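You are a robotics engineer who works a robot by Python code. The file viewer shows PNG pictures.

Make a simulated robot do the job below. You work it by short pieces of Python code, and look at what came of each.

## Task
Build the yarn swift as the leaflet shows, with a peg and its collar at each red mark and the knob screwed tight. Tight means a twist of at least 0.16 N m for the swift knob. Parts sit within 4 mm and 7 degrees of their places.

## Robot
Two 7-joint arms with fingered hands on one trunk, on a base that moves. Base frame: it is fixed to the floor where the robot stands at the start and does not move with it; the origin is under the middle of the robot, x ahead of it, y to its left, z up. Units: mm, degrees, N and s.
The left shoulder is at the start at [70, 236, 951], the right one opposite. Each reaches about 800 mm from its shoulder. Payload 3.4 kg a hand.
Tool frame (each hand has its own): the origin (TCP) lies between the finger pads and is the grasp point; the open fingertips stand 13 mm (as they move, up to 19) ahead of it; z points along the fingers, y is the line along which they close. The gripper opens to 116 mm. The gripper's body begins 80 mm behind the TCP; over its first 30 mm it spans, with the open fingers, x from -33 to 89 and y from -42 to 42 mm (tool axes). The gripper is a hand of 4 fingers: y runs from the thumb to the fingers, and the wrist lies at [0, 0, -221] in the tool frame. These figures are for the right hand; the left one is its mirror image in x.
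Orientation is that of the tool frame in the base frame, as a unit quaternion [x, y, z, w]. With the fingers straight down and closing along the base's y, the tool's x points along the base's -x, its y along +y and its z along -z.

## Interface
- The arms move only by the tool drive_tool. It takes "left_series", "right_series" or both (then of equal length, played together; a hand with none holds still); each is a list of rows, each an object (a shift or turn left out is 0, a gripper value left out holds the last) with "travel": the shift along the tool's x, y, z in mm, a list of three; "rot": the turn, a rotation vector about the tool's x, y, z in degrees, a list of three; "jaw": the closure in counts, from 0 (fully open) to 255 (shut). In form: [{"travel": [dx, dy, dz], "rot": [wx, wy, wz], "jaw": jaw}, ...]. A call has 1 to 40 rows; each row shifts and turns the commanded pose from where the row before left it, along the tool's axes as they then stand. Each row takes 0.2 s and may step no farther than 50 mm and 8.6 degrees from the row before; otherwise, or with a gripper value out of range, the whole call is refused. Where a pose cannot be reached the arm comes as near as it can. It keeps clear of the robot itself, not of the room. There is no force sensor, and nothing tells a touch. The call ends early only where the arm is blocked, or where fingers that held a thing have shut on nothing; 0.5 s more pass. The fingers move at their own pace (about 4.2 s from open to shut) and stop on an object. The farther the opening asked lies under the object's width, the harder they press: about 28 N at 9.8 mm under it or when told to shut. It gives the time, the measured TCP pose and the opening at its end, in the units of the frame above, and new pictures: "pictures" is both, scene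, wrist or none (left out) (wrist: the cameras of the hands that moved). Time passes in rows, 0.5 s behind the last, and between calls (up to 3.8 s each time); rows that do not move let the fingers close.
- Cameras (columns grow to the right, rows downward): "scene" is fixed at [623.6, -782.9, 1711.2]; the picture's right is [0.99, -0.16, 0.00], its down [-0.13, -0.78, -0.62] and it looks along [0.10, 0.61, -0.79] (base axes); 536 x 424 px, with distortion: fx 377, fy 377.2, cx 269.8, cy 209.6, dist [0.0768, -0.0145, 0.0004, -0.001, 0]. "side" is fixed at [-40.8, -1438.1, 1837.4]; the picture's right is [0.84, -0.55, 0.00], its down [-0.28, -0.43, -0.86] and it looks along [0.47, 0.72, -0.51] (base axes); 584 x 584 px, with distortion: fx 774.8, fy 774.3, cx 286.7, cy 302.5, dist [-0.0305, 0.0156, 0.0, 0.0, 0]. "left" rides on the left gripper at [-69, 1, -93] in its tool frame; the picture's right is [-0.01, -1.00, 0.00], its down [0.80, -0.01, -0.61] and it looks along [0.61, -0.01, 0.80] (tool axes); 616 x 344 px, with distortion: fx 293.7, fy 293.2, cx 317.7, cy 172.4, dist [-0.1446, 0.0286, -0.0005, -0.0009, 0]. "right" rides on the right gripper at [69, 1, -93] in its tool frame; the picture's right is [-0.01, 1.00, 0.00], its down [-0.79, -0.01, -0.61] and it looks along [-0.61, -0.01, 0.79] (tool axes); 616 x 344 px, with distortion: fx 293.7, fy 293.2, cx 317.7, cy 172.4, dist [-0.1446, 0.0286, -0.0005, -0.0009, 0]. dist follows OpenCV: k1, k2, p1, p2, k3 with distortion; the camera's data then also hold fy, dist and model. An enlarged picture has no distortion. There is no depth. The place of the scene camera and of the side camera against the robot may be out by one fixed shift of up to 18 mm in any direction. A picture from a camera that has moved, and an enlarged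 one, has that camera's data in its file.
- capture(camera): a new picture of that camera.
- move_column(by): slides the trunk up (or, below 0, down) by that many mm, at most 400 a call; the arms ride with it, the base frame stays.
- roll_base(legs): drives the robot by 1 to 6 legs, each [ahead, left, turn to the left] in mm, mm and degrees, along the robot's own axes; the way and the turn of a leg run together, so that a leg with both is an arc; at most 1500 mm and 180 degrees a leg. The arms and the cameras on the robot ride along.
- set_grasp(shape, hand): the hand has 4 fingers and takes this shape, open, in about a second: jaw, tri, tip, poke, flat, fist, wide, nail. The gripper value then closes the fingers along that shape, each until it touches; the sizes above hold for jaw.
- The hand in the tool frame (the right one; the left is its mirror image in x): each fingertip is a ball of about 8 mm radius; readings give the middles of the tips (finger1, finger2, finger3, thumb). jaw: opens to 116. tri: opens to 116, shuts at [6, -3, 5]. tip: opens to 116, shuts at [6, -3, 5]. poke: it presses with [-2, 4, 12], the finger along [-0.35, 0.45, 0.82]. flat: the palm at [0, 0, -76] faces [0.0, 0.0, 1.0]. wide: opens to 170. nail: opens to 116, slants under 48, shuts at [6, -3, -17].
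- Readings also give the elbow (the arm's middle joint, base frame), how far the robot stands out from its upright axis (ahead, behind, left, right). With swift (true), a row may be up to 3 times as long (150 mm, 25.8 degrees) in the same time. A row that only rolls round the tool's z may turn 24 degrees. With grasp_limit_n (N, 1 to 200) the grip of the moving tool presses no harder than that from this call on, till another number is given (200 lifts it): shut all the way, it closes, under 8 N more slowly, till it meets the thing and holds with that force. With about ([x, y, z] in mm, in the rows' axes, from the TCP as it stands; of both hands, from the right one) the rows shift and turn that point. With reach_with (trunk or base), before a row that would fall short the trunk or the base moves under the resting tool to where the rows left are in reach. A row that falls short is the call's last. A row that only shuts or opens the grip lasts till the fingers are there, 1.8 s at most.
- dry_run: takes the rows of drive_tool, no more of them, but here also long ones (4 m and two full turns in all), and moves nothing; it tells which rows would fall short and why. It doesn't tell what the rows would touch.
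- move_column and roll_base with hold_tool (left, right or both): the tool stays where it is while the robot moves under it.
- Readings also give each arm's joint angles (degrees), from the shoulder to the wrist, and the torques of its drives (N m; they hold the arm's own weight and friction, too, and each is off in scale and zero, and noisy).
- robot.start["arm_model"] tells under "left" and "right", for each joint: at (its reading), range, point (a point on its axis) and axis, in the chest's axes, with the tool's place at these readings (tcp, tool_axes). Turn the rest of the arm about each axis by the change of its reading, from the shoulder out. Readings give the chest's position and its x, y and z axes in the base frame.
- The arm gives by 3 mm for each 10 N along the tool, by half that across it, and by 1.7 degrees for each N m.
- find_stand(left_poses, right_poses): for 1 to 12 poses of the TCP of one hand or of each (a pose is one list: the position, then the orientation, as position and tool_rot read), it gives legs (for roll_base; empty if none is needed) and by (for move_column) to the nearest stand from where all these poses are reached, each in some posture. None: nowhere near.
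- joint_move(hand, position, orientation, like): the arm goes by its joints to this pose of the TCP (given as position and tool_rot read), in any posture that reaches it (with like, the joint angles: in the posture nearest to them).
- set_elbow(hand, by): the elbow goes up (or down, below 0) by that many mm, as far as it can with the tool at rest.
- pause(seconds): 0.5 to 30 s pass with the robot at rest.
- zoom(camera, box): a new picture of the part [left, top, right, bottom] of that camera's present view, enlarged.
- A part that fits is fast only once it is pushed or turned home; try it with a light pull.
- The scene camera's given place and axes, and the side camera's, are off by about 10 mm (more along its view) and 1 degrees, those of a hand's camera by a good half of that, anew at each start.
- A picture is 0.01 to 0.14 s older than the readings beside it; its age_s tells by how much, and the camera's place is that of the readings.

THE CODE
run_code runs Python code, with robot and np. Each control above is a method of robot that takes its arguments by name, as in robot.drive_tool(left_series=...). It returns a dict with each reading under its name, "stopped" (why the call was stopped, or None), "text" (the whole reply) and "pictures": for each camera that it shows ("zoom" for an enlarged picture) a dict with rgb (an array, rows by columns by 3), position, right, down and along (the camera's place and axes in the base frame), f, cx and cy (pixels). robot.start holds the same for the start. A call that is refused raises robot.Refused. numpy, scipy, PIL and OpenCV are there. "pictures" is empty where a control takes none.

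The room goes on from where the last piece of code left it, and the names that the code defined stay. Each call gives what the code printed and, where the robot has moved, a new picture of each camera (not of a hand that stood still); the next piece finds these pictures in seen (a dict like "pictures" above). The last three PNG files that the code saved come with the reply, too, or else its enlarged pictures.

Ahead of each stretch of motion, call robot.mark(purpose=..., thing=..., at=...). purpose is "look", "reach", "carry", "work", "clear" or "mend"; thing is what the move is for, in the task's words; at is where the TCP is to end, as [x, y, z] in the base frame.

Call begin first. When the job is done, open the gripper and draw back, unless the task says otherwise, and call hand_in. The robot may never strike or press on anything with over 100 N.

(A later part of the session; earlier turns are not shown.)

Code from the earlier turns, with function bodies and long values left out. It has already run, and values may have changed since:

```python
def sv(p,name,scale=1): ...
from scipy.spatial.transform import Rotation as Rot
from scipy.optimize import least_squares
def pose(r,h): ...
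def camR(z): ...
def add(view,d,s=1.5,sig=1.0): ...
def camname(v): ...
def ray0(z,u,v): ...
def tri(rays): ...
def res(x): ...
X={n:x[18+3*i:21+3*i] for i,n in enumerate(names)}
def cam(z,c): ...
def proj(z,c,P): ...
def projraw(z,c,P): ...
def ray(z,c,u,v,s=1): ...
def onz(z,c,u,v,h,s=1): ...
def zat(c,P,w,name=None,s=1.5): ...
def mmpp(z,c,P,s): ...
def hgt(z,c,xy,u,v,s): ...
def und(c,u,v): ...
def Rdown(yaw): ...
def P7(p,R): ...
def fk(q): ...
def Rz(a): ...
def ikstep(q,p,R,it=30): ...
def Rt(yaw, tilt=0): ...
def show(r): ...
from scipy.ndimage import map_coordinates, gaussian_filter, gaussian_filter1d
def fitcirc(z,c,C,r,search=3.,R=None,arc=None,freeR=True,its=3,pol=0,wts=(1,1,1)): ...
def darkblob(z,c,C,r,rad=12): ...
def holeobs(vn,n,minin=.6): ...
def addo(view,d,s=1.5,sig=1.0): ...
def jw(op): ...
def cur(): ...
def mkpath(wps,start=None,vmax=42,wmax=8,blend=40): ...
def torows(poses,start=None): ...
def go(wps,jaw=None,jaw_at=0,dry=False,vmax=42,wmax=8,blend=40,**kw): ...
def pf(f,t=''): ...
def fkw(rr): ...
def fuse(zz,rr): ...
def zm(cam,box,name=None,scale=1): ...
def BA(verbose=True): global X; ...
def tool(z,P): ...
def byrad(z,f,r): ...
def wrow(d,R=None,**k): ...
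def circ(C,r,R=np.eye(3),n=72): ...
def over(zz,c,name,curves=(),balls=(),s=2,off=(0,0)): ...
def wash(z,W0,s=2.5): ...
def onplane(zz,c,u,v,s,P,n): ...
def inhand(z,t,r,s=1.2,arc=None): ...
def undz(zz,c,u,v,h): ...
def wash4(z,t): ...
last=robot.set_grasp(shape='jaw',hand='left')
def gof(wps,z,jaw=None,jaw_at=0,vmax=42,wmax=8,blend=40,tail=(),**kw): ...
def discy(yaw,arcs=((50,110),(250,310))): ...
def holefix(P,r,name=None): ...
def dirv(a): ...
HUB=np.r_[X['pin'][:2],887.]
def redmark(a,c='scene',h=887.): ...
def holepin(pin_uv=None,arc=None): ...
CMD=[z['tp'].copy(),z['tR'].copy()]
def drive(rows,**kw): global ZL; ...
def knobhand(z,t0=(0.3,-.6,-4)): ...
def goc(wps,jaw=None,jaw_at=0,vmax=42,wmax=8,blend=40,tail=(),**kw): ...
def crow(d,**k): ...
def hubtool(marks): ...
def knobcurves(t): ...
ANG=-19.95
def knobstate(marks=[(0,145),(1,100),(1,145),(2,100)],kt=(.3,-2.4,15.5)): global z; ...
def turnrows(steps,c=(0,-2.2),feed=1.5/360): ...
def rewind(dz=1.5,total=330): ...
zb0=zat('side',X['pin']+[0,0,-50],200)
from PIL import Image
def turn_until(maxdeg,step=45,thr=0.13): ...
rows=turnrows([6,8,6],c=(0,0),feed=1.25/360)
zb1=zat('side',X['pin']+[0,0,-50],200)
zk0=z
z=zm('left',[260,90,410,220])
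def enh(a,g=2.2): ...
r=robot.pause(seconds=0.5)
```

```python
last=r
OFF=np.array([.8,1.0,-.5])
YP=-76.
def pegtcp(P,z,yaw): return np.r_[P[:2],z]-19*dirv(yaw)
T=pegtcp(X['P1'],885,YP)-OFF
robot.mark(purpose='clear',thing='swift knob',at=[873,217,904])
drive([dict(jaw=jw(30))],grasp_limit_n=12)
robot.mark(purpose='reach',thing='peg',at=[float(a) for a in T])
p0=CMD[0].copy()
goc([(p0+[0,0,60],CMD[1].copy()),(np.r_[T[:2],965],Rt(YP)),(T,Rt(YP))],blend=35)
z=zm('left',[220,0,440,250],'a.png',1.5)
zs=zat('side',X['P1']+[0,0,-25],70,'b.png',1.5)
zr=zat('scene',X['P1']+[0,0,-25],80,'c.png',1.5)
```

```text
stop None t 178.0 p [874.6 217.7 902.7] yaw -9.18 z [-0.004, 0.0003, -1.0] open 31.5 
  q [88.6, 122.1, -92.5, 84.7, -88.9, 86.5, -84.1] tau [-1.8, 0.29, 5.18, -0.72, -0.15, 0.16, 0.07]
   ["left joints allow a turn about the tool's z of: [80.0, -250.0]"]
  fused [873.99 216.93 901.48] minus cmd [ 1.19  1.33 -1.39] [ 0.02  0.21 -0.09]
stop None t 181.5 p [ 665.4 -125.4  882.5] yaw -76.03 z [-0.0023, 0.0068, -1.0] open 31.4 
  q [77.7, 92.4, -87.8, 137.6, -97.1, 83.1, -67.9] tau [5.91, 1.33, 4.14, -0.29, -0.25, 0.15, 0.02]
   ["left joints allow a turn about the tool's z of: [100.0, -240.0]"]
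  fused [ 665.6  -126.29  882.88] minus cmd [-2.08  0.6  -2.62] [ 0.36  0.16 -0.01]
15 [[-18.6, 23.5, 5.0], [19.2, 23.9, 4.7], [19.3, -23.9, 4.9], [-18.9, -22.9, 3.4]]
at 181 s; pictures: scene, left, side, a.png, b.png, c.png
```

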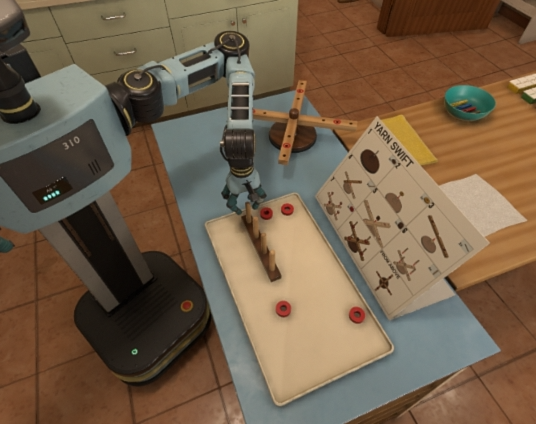

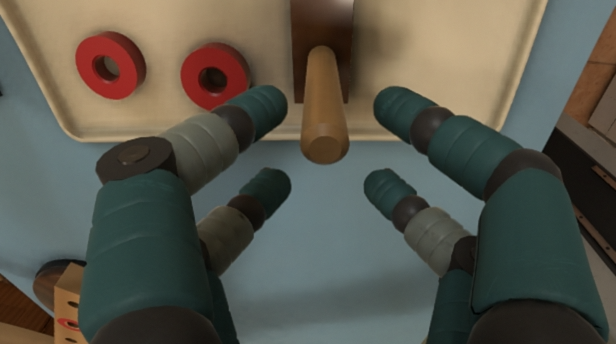

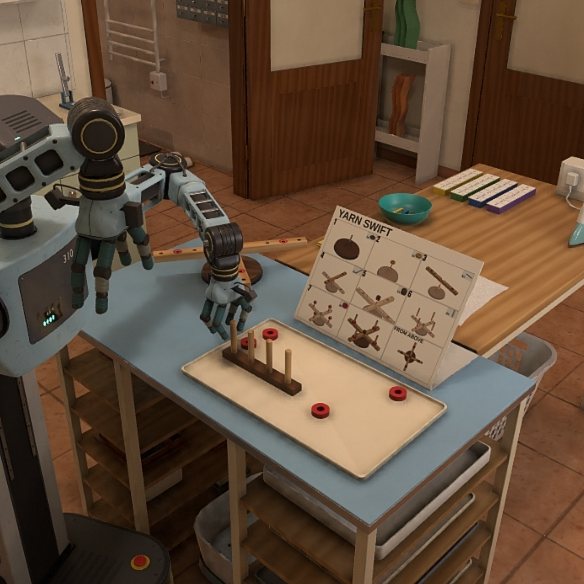

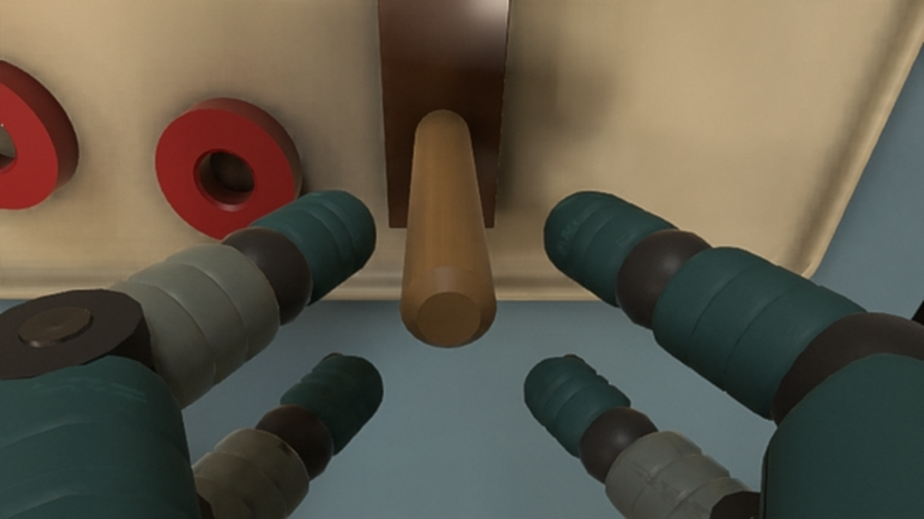

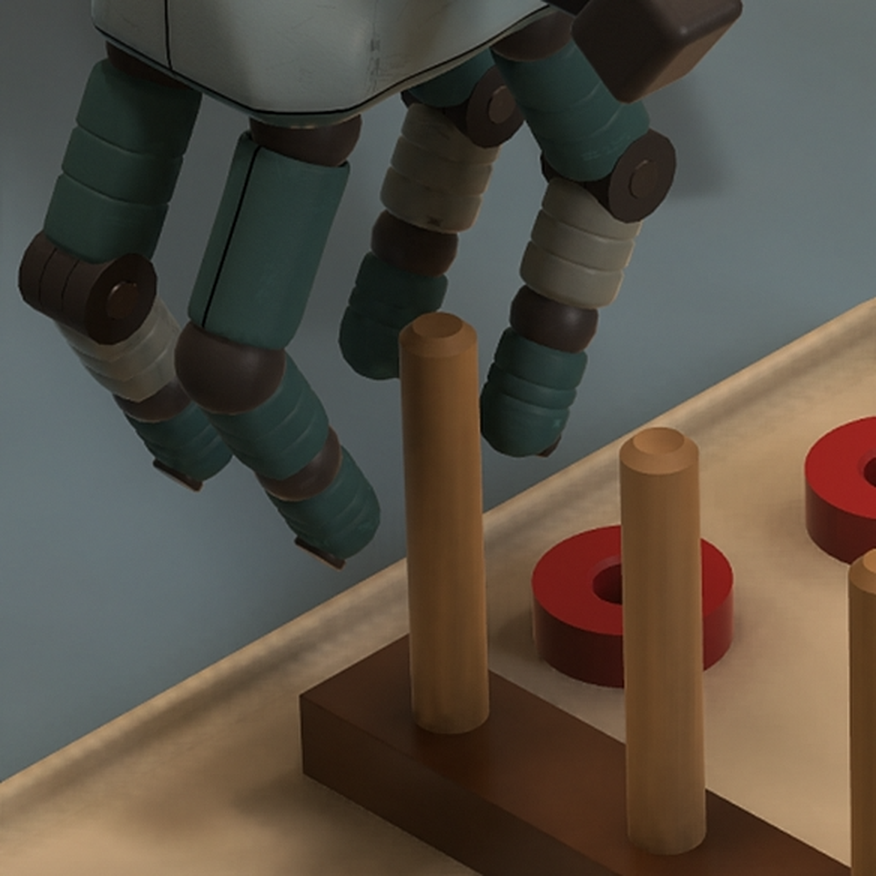

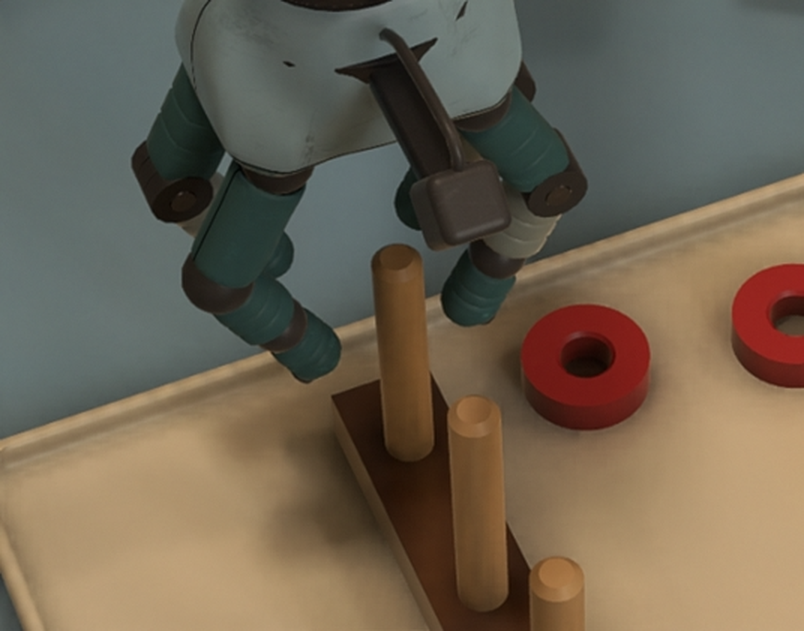

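```python
def cyledge(z,c,A,B,r,search=2.5,n=25):
    """silhouette of a cylinder A->B: returns side direction u, and offsets (mm) of the axis at A and B, radius"""
    A=np.array(A,float);B=np.array(B,float);o,_=cam(z,c)
    ax=(B-A)/np.linalg.norm(B-A);v=(A-o)-ax*((A-o)@ax);D=np.linalg.norm(v);u=np.cross(v,ax)/D
    img=gaussian_filter(z['rgb'].astype(float),(.8,.8,0));s=np.linspace(0,1,n);re=r/np.sqrt(1-(r/D)**2);pts=[]
    for sg in(-1,1):
        rr=sg*re+np.arange(-search,search,.04)
        P=A+s[:,None,None]*(B-A)+rr[None,:,None]*u
        uv=proj(z,c,P.reshape(-1,3)).reshape(n,len(rr),2)
        V=np.stack([map_coordinates(img[...,k],[uv[...,1],uv[...,0]],order=3,mode='nearest') for k in range(3)],-1)
        g=np.linalg.norm(gaussian_filter1d(V,2,axis=1,order=1,mode='nearest'),axis=2);k=g.argmax(1)
        pts+=[(s[i],sg,rr[k[i]]) for i in range(n) if 1<k[i]<len(rr)-2]
    pts=np.array(pts);best=None;rng=np.random.default_rng(0)
    e=pts[:,2]-pts[:,1]*re
    for _ in range(400):
        i,j=rng.choice(len(pts),2,replace=False)
        if abs(pts[i,0]-pts[j,0])<.25: continue
        b=(e[j]-e[i])/(pts[j,0]-pts[i,0]);a=e[i]-b*pts[i,0];m=np.abs(e-a-b*pts[:,0])<.4
        sc=np.sqrt((m&(pts[:,1]>0)).sum()+.5)*np.sqrt((m&(pts[:,1]<0)).sum()+.5)
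        if best is None or sc>best[0]: best=(sc,a,a+b)
    so=least_squares(lambda x:pts[:,2]-(x[0]*(1-pts[:,0])+x[1]*pts[:,0]+pts[:,1]*x[2]),[best[1],best[2],re],loss='cauchy',f_scale=.12)
    rf=so.x[2]/np.sqrt(1+(so.x[2]/D)**2)
    return dict(u=u,a=so.x[0],b=so.x[1],r=rf,inl=(np.abs(so.fun)<.25).sum()/2/n,A=A+so.x[0]*u,B=B+so.x[1]*u,o=o)
def pegtop(P):
    z=zat('left',P,110)
    t=tool(z,P)
    e=cyledge(z,'left',P-[0,0,4],P-[0,0,40],7,4)
    f=fitcirc(z,'left',e['A']+[0,0,1.6],7,2.5,R=z['tR'],arc=[(-100,100)])
    f2=fitcirc(z,'left',f['C']+[0,0,2.4],4.6,1.,R=z['tR'])
    print('expected',t,'r sil %.2f'%e['r'],'| chamfer',tool(z,f['C']),'r %.2f inl %.2f'%(f['r'],f['inl']),'| top',tool(z,f2['C']),'r %.2f inl %.2f'%(f2['r'],f2['inl']))
    over(z,'left','a.png',[circ(f['C'],f['r']),circ(f2['C'],f2['r'])],s=1.5)
    return tool(z,f2['C']),e['r']
t1,r1=pegtop(X['P1'])
for c in('side','scene','right'):
    zz=zat(c,X['P2']-[0,0,40],70 if c!='right' else 110);e=cyledge(zz,c,X['P2']-[0,0,6],X['P2']-[0,0,78],7);print(c,{k:np.round(e[k],2) for k in('u','a','b','r','inl')})
HS={c:[redmark(ANG+90*k,c) for k in range(4)] for c in('scene',)}
```

```text
expected [-19.15   2.87 -22.98] r sil 7.06 | chamfer [-19.04   2.65 -20.58] r 7.03 inl 1.00 | top [-18.9    2.65 -22.98] r 4.51 inl 0.99
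side {'u': array([-0.86,  0.5 ,  0.  ]), 'a': np.float64(0.16), 'b': np.float64(0.27), 'r': np.float64(7.05), 'inl': np.float64(0.9)}
scene {'u': array([-1.  ,  0.09,  0.  ]), 'a': np.float64(0.24), 'b': np.float64(0.3), 'r': np.float64(7.11), 'inl': np.float64(1.0)}
right {'u': array([-0.49,  0.87,  0.  ]), 'a': np.float64(0.77), 'b': np.float64(0.66), 'r': np.float64(6.99), 'inl': np.float64(1.0)}
red scene -19.95 (array([1009.37,  167.27,  887.  ]), 12.37, 1.0)
   angle -20.34 dist 145.20
red scene 70.05 (array([923.35, 353.9 , 887.  ]), 12.37, 1.0)
   angle 69.79 dist 145.10
red scene 160.05 (array([724.33, 273.05, 887.  ]), 11.92, 0.71)
   angle 159.62 dist 158.83
red scene 250.05 (array([823.27,  81.62, 887.  ]), 12.38, 1.0)
   angle -110.15 dist 144.99
at 181 s; pictures: a.png
```

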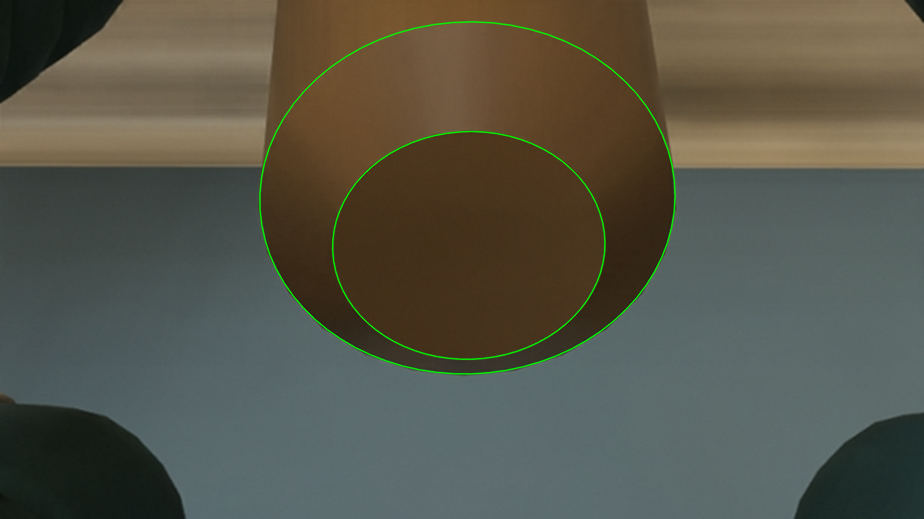

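```python
ANG=-20.23
drive([dict(travel=[0,2.4,0],jaw=jw(22)),dict(jaw=255)],grasp_limit_n=12);print(last['left_fingertips'])
t1,r1=pegtop(X['P1'])
robot.mark(purpose='carry',thing='peg',at=[904,354,948])
drive([crow([0,0,d]) for d in(4,8,10,8)]);print(last['left_fingertips'])
z=zm('left',[220,0,440,250],'a.png',1.5)
zs=zat('side',X['P1']+[0,0,-20],70,'b.png',2)
```

```text
stop None t 184.0 p [ 669.6 -125.5  884.3] yaw -75.94 z [-0.0035, 0.0053, -1.0] open 7.2 
  q [77.7, 92.7, -87.7, 137.2, -96.9, 83.1, -68.7] tau [6.5, 0.93, 4.39, -0.21, -0.15, 0.17, 0.03]
   ["left joints allow a turn about the tool's z of: [100.0, -240.0]"]
  fused [ 668.88 -126.09  883.67] minus cmd [-1.13  0.21 -1.83] [0.24 0.2  0.04]
[[-19.0, 11.6, 4.5], [19.2, 4.8, 3.9], [19.1, -6.6, 3.8], [-19.2, -11.8, 3.6]]
expected [-18.59  -0.41 -22.15] r sil 7.84 | chamfer [-19.11   0.83 -19.75] r 7.18 inl 1.00 | top [-18.96   0.9  -22.15] r 4.62 inl 1.00
stop None t 185.4 p [ 671.6 -125.6  914.5] yaw -75.94 z [-0.0035, 0.0053, -1.0] open 6.9 
  q [80.5, 93.4, -83.6, 137.6, -91.8, 87.8, -69.4] tau [6.84, 1.06, 4.3, -0.66, -0.1, 0.26, -0.01]
   ["left joints allow a turn about the tool's z of: [100.0, -240.0]"]
  fused [ 671.59 -125.72  914.74] minus cmd [ 1.57  0.59 -0.76] [0.27 0.21 0.03]
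[[-18.0, 13.3, 4.1], [19.2, 4.8, 3.9], [19.1, -6.6, 3.8], [-19.2, -11.8, 3.6]]
at 185 s; pictures: scene, left, side, a.png, b.png
```

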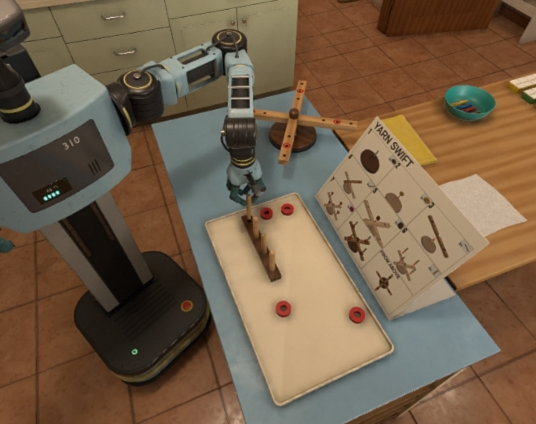

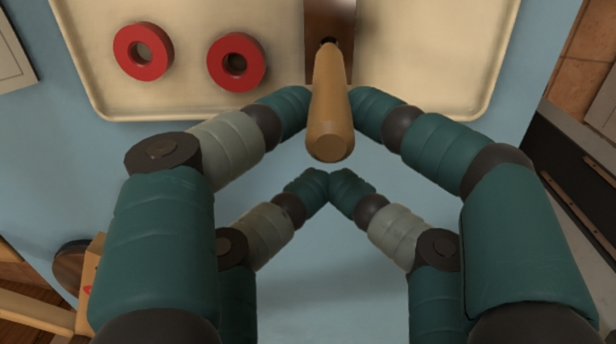

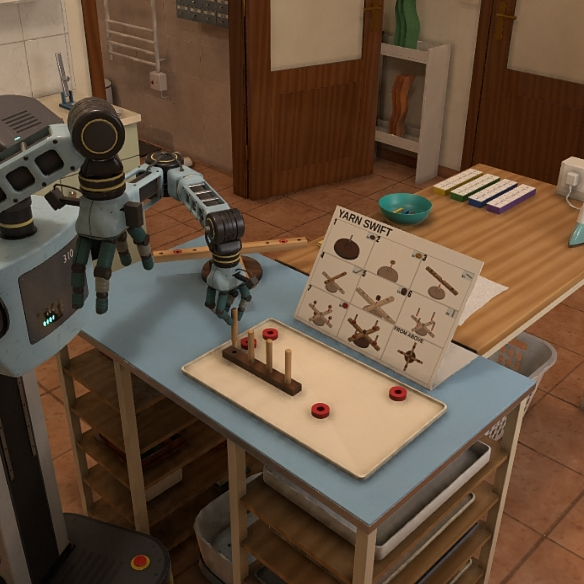

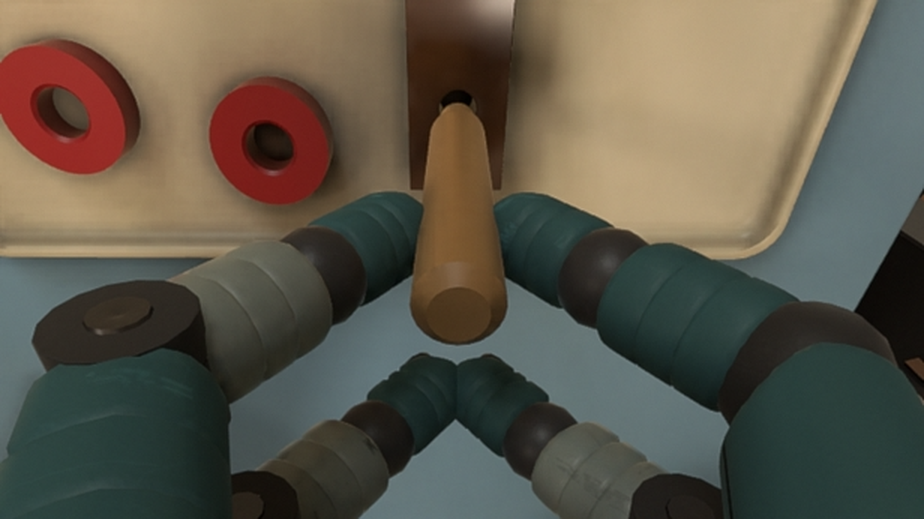

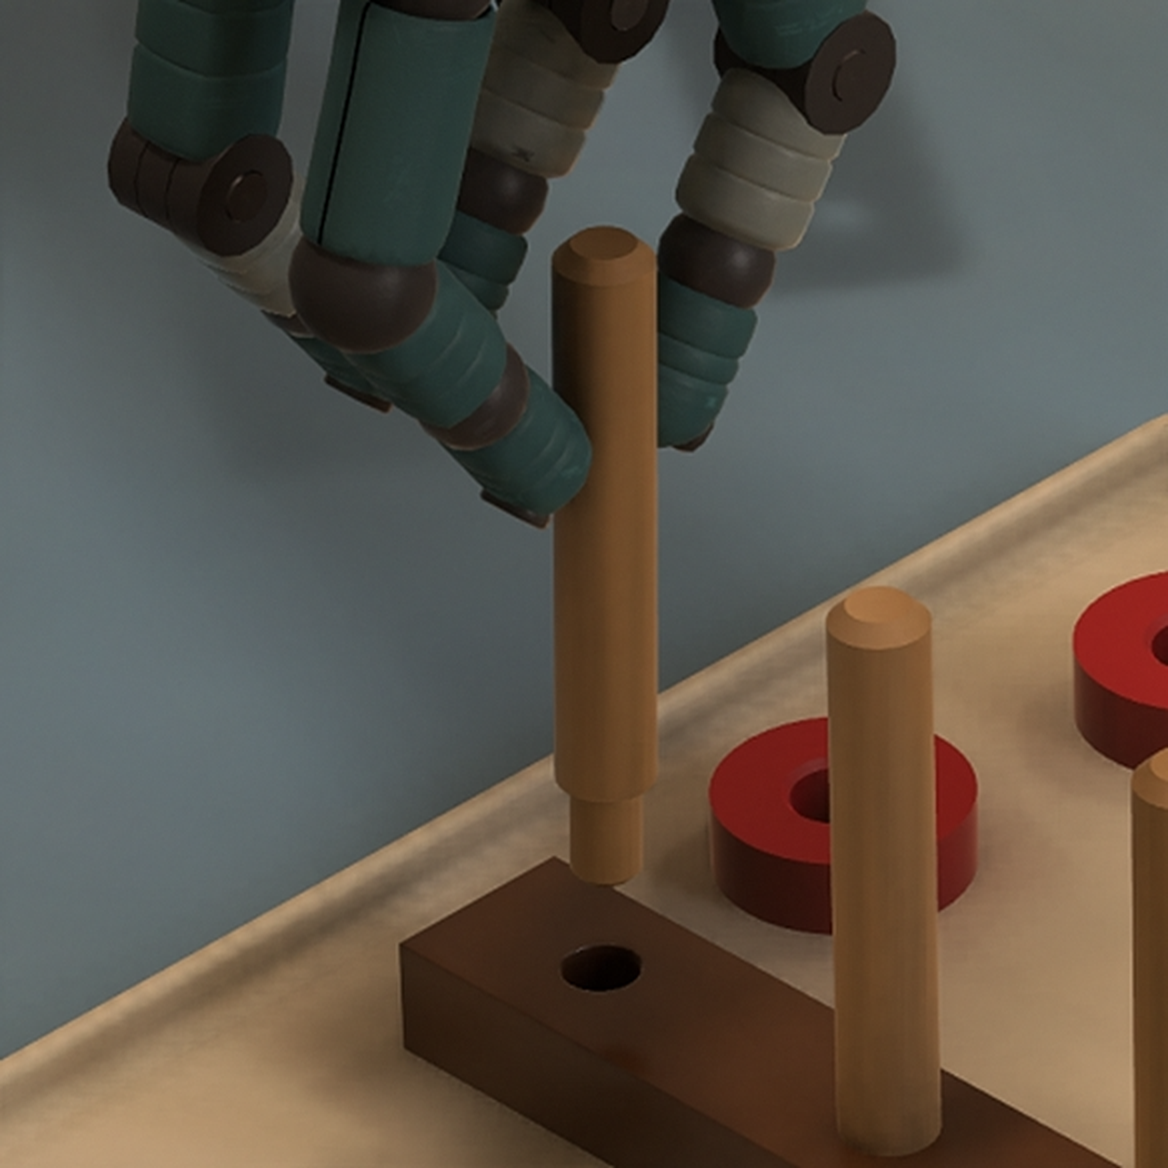

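```python
PL=83.0;TL=16.0
def pegcurves(A,ax):
    a=np.cross(ax,[0,1,0]);a/=np.linalg.norm(a);R=np.c_[a,np.cross(ax,a),ax]
    return [circ(A+ax*s,r,R) for s,r in((0,4.5),(2.5,7),(PL,7),(PL+TL-1.5,5),(PL+TL,3.5))]
def pegfit(A,B,cams=('side','scene'),rng=(38,80),show=True):
    """A top, B shoulder guess -> fit with silhouettes"""
    ax=(B-A)/np.linalg.norm(B-A);es=[];zs={}
    for c in cams:
        zz=zat(c,A+ax*60,{'side':70,'scene':70,'right':110,'left':240}[c]);zs[c]=zz
        e=cyledge(zz,c,A+ax*rng[0],A+ax*rng[1],7,3);es.append(e)
        if show: print(' ',c,'u',np.round(e['u'],2),'a %.2f b %.2f r %.2f inl %.2f'%(e['a'],e['b'],e['r'],e['inl']))
    U=np.array([e['u'][:2] for e in es]);da=np.linalg.lstsq(U,[e['a'] for e in es],rcond=None)[0];db=np.linalg.lstsq(U,[e['b'] for e in es],rcond=None)[0]
    P=A+ax*rng[0]+np.r_[da,0];Q=A+ax*rng[1]+np.r_[db,0];ax=(Q-P)/np.linalg.norm(Q-P)
    return P-ax*rng[0],ax,zs
A=ZL['tp']+ZL['tR']@[-19,.5,-22.2]
A,ax,zs=pegfit(A,A-[0,0,83],('side','scene','right','left'))
print(tool(ZL,A),tool(ZL,A+ax*99),ax)
over(zs['side'],'side','a.png',pegcurves(A,ax),s=2)
over(zs['left'],'left','b.png',pegcurves(A,ax),s=2)
H={k:HUB+145*dirv(ANG+90*k) for k in range(4)};print(H)
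YH=0.
T=pegtcp(H[1],969,YH)-OFF
goc([(np.array([690,-90,985.]),Rt(-65)),(np.array([800,120,1008.]),Rt(-30)),(np.r_[T[:2],1000],Rt(YH)),(T,Rt(YH))],vmax=38,blend=60)
zs=zat('side',H[1]+[0,0,30],70,'c.png',2)
```

```text
side u [-0.88  0.48  0.  ] a 0.74 b 1.78 r 6.96 inl 0.92
  scene u [-1.    0.07  0.  ] a 1.11 b 2.57 r 6.89 inl 0.96
  right u [-0.58  0.82  0.  ] a 2.28 b 0.65 r 6.17 inl 0.52
  left u [-0.94 -0.34 -0.  ] a 0.41 b 1.68 r 7.18 inl 0.68
[-15.82   1.67 -22.13] [-20.08  -2.19  76.71] [-0.03 -0.05 -1.  ]
{0: array([1009.27,  167.59,  887.  ]), 1: array([923.35, 353.79, 887.  ]), 2: array([737.16, 267.87, 887.  ]), 3: array([823.08,  81.68, 887.  ])}
stop None t 189.6 p [906.8 357.1 968.7] yaw -0.34 z [-0.004, 0.002, -1.0] open 6.9 
  q [75.1, 108.4, -76.6, 36.2, -86.8, 93.4, -109.4] tau [-1.82, 2.95, 3.09, -0.87, -0.16, 0.14, 0.03]
   ["left joints allow a turn about the tool's z of: [60.0, -280.0]"]
  fused [906.44 356.28 968.16] minus cmd [ 2.89  3.49 -1.34] [ 0.05  0.26 -0.3 ]
18 [[-18.0, 13.3, 4.1], [19.2, 4.8, 3.9], [19.1, -6.6, 3.8], [-19.3, -12.3, 3.5]]
at 190 s; pictures: scene, left, side, a.png, b.png, c.png
```

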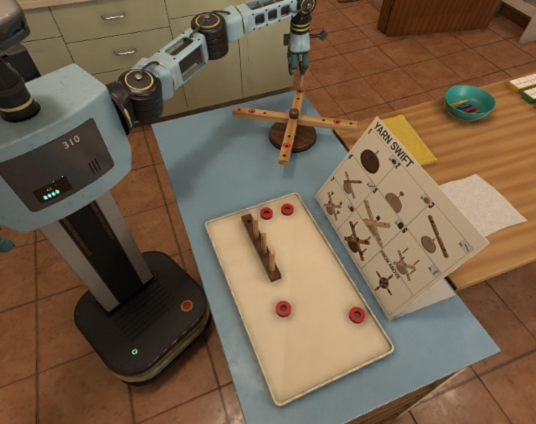

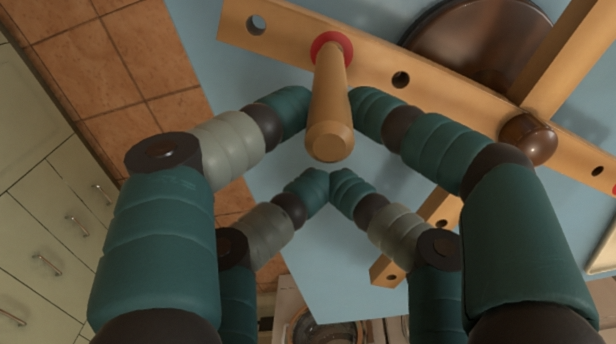

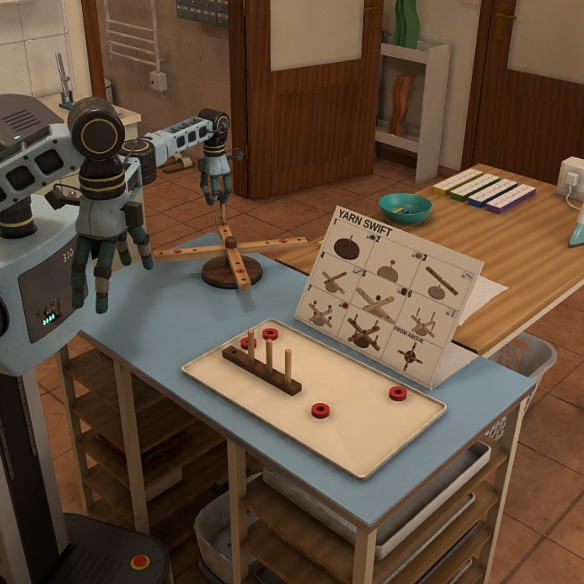

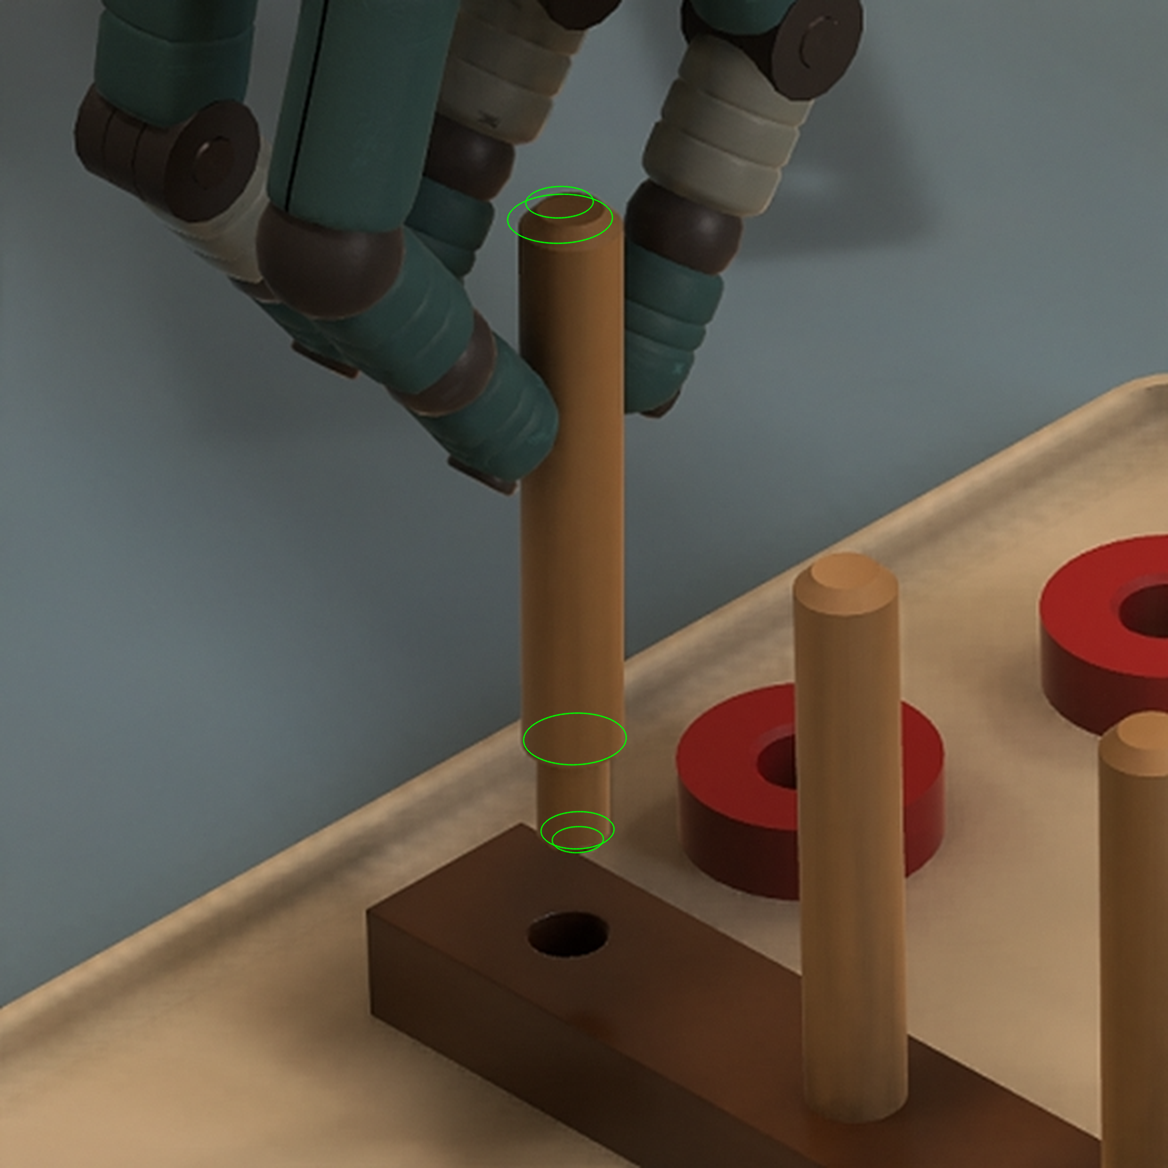

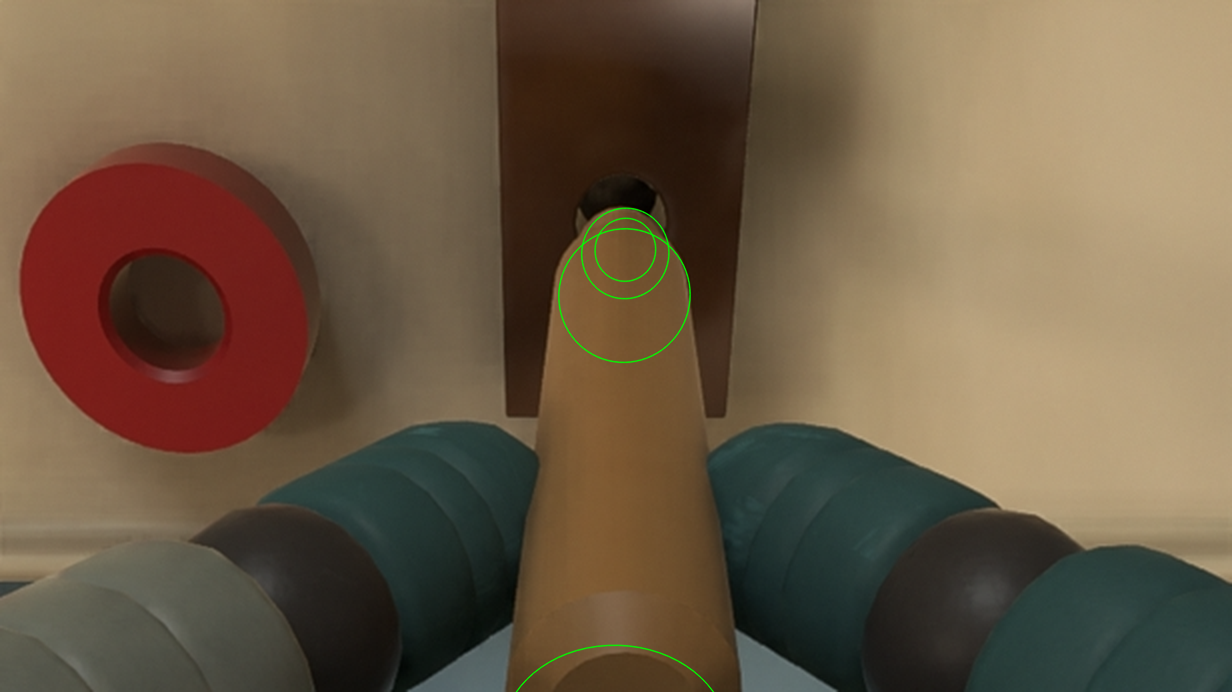

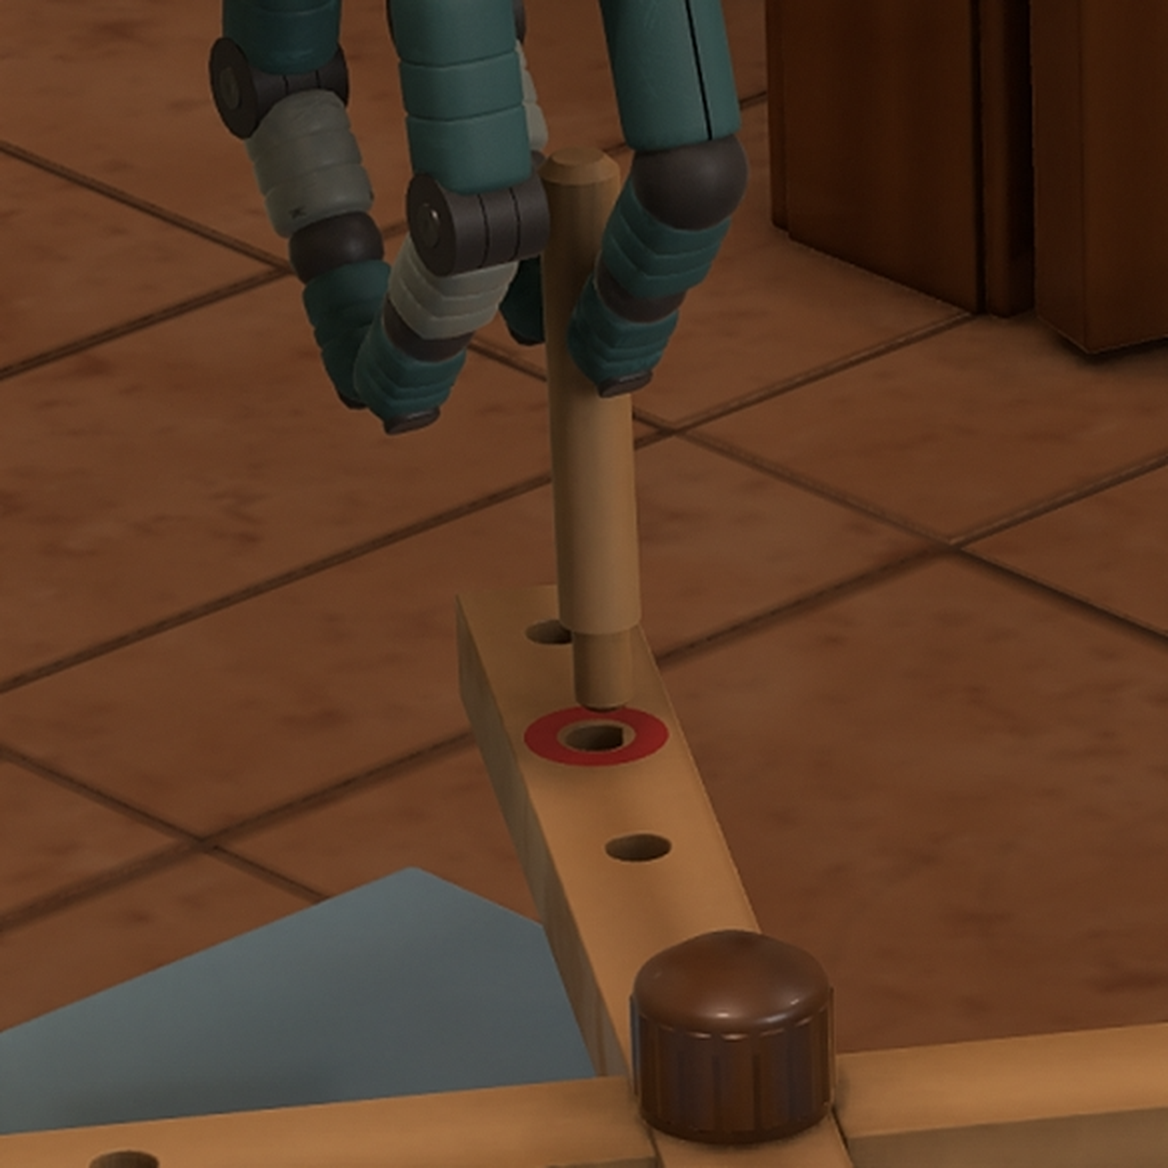

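```python
def peginhand(zt=-22.2):
    z=zat('left',ZL['tp']+ZL['tR']@[-19,.5,zt],110);w=lambda t:z['tp']+z['tR']@np.array(t,float)
    f=fitcirc(z,'left',w([-19,.5,zt+2.5]),7,2.,R=z['tR'],arc=[(-100,100)])
    ch=tool(z,byrad(z,f,7.03))
    z=zat('left',w([-19,0,62]),110)
    e=cyledge(z,'left',w([-19,0,25]),w([-19,0,zt+PL-2]),7,3);sh=tool(z,e['B']);sh[2]=ch[2]+PL-2.5
    # tenon's end: front arc
    ty=ch[1]+(sh[1]-ch[1])*(PL+TL-4)/(PL-4.5);best=None
    for dx in(-3,-1.5,0,1.5,3):
        g=fitcirc(z,'left',w([-19+dx,ty,ch[2]+PL+TL-4]),5,1.2,R=z['tR'],arc=[(125,235)],freeR=False)
        if g and (best is None or g['inl']>best['inl']+.05): best=g
    te=tool(z,best['C']);ax=(te-ch)/np.linalg.norm(te-ch)
    print('chamfer',ch,'inl %.2f'%f['inl'],'shoulder y %.2f r %.2f'%(sh[1],e['r']),'tenon',te,'inl %.2f'%best['inl'],'ty %.2f'%ty)
    return ch-2.5*ax,ax,z
def ringtool(P):
    z=zat('left',P,110);t=tool(z,P)
    f=fitcirc(z,'left',P,12.37,3.,R=z['tR'],arc=[(50,310)],pol=1,wts=(-.3,1,.5));f=fitcirc(z,'left',f['C'],f['r'],.8,R=z['tR'],arc=[(50,310)],pol=1,wts=(-.3,1,.5))
    print('ring expected',t,'fit',tool(z,f['C']),'r %.2f inl %.2f'%(f['r'],f['inl']),'by radius',tool(z,byrad(z,f,12.37)));return tool(z,f['C']),f,z
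def pegcheck(k,zt=-22.2):
    A,ax,z=peginhand(zt);tip=A+ax*(PL+TL);h,f,z=ringtool(H[k])
    Aw=z['tp']+z['tR']@A;axw=z['tR']@ax
    print('tip',tip,'hole-tip (tool)',h-tip,'world',z['tR']@(h-tip),'axis',np.round(np.degrees(axw[:2]),2))
    over(z,'left','a.png',pegcurves(Aw,axw)[2:]+[circ(f['C'],f['r']),circ(f['C'],5.3)],s=1.5)
    ims=[]
    for c,wd in(('side',60),('scene',55)):
        zz=zat(c,H[k]+[0,0,25],wd);e=cyledge(zz,c,Aw+axw*45,Aw+axw*81,7,3)
        g=fitcirc(zz,c,H[k],12.37,1.5,pol=1,wts=(-.3,1,.5));tp=e['B']+(e['B']-e['A'])*18/36
        print(' ',c,'u',np.round(e['u'][:2],2),'hole-tip %.2f'%((g['C']-tp)@e['u']),'hand cam says %.2f'%((z['tR']@(h-tip))@e['u']),'tilt %.2f'%np.degrees((e['B']-e['A'])@e['u']/36),'r %.2f inl %.2f'%(e['r'],e['inl']))
        ims.append(zz['rgb'])
    hh=min(i.shape[0] for i in ims);Image.fromarray(np.hstack([i[(i.shape[0]-hh)//2:][:hh] for i in ims])).save('b.png')
    return z['tR']@(h-tip),axw
d,axw=pegcheck(1)
```

```text
chamfer [-20.07   1.31 -21.18] inl 1.00 shoulder y -1.39 r 7.21 tenon [-21.15  -2.8   73.82] inl 0.86 ty -1.96
ring expected [-17.29  -2.47  81.08] fit [-17.62  -3.41  81.08] r 12.44 inl 1.00 by radius [-17.88  -3.36  80.13]
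tip [-21.16  -2.86  75.22] hole-tip (tool) [ 3.54 -0.54  5.86] world [-3.57 -0.52 -5.84] axis [ 0.38 -2.43]
  side u [-0.89  0.46] hole-tip 1.79 hand cam says 3.07 tilt 1.05 r 6.97 inl 0.98
  scene u [-0.97  0.24] hole-tip 1.99 hand cam says 3.43 tilt 1.20 r 6.96 inl 0.98
at 190 s; pictures: a.png, b.png
```

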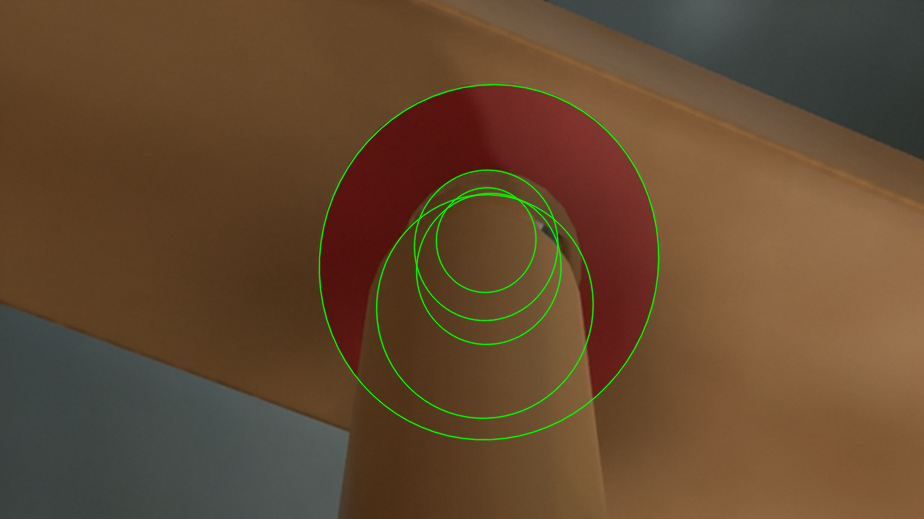

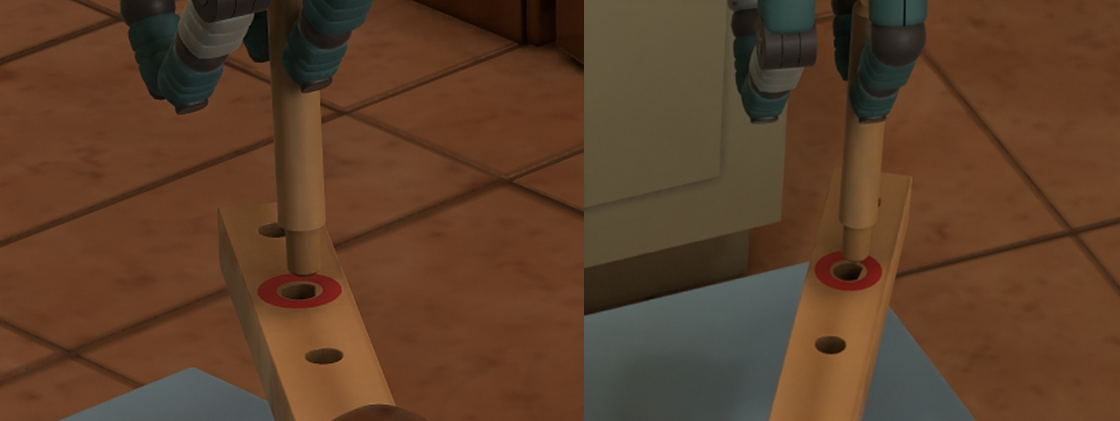

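```python
def pegcheck(k,zt=-23.,ring=True):
    z=zat('left',ZL['tp']+ZL['tR']@[-19,.5,zt],110);w=lambda t:z['tp']+z['tR']@np.array(t,float)
    f=fitcirc(z,'left',w([-19.3,.8,zt+2.5]),7,2.5,R=z['tR'],arc=[(-100,100)]);ch=tool(z,byrad(z,f,7.07));print('top chamfer in tool',ch,'inl %.2f'%f['inl'])
    ztop=w(ch)[2]+2.5;top=w(ch);obs=[];ims=[]
    A=np.r_[top[:2],ztop-45];B=np.r_[top[:2],ztop-81]
    for c,wd in(('left',110),('side',60),('scene',55)):
        zz=zat(c,H[k]+[0,0,20 if c=='left' else 25],wd);e=cyledge(zz,c,A,B,7,4.5)
        g=fitcirc(zz,c,H[k],12.37,3,R=zz['tR'] if c=='left' else None,arc=[(50,310)] if c=='left' else None,pol=1,wts=(-.3,1,.5))
        g=fitcirc(zz,c,g['C'],12.37,1,R=zz['tR'] if c=='left' else None,arc=[(50,310)] if c=='left' else None,pol=1,wts=(-.3,1,.5))
        tp=e['B']+(e['B']-e['A'])*18/36;o=((g['C']-tp)@e['u'],(e['b']-e['a'])/36)
        print(' ',c,'u',np.round(e['u'][:2],2),'hole-tip %.2f tilt %.2f'%(o[0],np.degrees(o[1])),'r %.2f inl %.2f | ring r %.2f inl %.2f'%(e['r'],e['inl'],g['r'],g['inl']),np.round(g['C']-H[k],1)[:2])
        if abs(e['r']-7.05)<.3 and e['inl']>.55 and abs(g['r']-12.37)<.3: obs.append((e['u'][:2],o))
        if c=='left': over(zz,c,'a.png',[circ(g['C'],g['r']),np.array([e['A']+e['u']*7.1,e['B']+e['u']*7.1]),np.array([e['A']-e['u']*7.1,e['B']-e['u']*7.1])],s=1.5)
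        else: ims.append(zz['rgb'])
    hh=min(i.shape[0] for i in ims);Image.fromarray(np.hstack([i[(i.shape[0]-hh)//2:][:hh] for i in ims])).resize((int(1120*1.4),int(hh*1.4)),Image.LANCZOS).save('b.png')
    so=np.linalg.lstsq(np.array([o[0] for o in obs]),np.array([o[1] for o in obs]),rcond=None)[0]
    gap=ztop-PL-TL-887
    print('hole-tip',so[:,0],'tilt',np.degrees(so[:,1]),'tip above arm %.1f'%gap,'cams',len(obs))
    return so[:,0],so[:,1],gap
def pegalign(d,tl,dz,n=2,extra=()):
    ax=np.r_[tl,-1.];ax/=np.linalg.norm(ax);rv=np.cross(ax,[0,0,-1.])
    p,R=CMD[0].copy(),CMD[1].copy();tip=p+R@[-19,0,4]+ax*72;poses=[]
    for i in range(1,n+1):
        Q=Rot.from_rotvec(rv*i/n).as_matrix();poses.append((tip+Q@(p-tip)+np.r_[d,dz]*i/n,Q@R))
    for e in extra: poses.append((poses[-1][0]+[0,0,e],poses[-1][1]))
    return torows(poses,start=(p,R))
d,tl,gap=pegcheck(1)
drive(pegalign(d,tl,-3.))
d,tl,gap=pegcheck(1)
```

```text
top chamfer in tool [-19.75   1.3  -20.66] inl 1.00
  left u [ 0.08 -1.  ] hole-tip 1.20 tilt 1.90 r 7.03 inl 0.80 | ring r 12.43 inl 0.80 [ 0.3 -0.9]
  side u [-0.88  0.47] hole-tip 1.62 tilt -0.43 r 6.97 inl 0.96 | ring r 12.41 inl 0.93 [-0.   0.2]
  scene u [-0.97  0.25] hole-tip 1.88 tilt 0.24 r 6.96 inl 0.98 | ring r 12.39 inl 0.88 [-0.  -0.2]
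hole-tip [-2.41 -1.36] tilt [-0.68 -1.98] tip above arm 5.2 cams 3
stop None t 190.4 p [902.6 352.4 966.4] yaw 0.24 z [0.0079, 0.032, -0.9995] open 6.8 
  q [76.9, 113.1, -79.4, 46.0, -87.0, 91.5, -104.0] tau [-1.57, 1.91, 3.56, -1.16, -0.08, 0.28, 0.0]
   ["left joints allow a turn about the tool's z of: [60.0, -270.0]"]
  fused [901.82 351.82 966.35] minus cmd [1.58 3.01 0.02] [-0.21  0.2   0.27]
top chamfer in tool [-19.76   1.18 -20.63] inl 1.00
  left u [ 0.04 -1.  ] hole-tip -0.74 tilt 0.08 r 7.14 inl 0.88 | ring r 12.48 inl 1.00 [-0.2 -0.6]
  side u [-0.88  0.47] hole-tip -0.38 tilt -0.28 r 6.98 inl 0.90 | ring r 12.41 inl 0.88 [-0.   0.2]
  scene u [-0.97  0.25] hole-tip -0.61 tilt -0.30 r 6.96 inl 1.00 | ring r 12.39 inl 0.90 [-0.  -0.2]
hole-tip [0.83 0.77] tilt [ 0.29 -0.07] tip above arm 3.7 cams 3
at 190 s; pictures: scene, left, side, a.png, b.png
```

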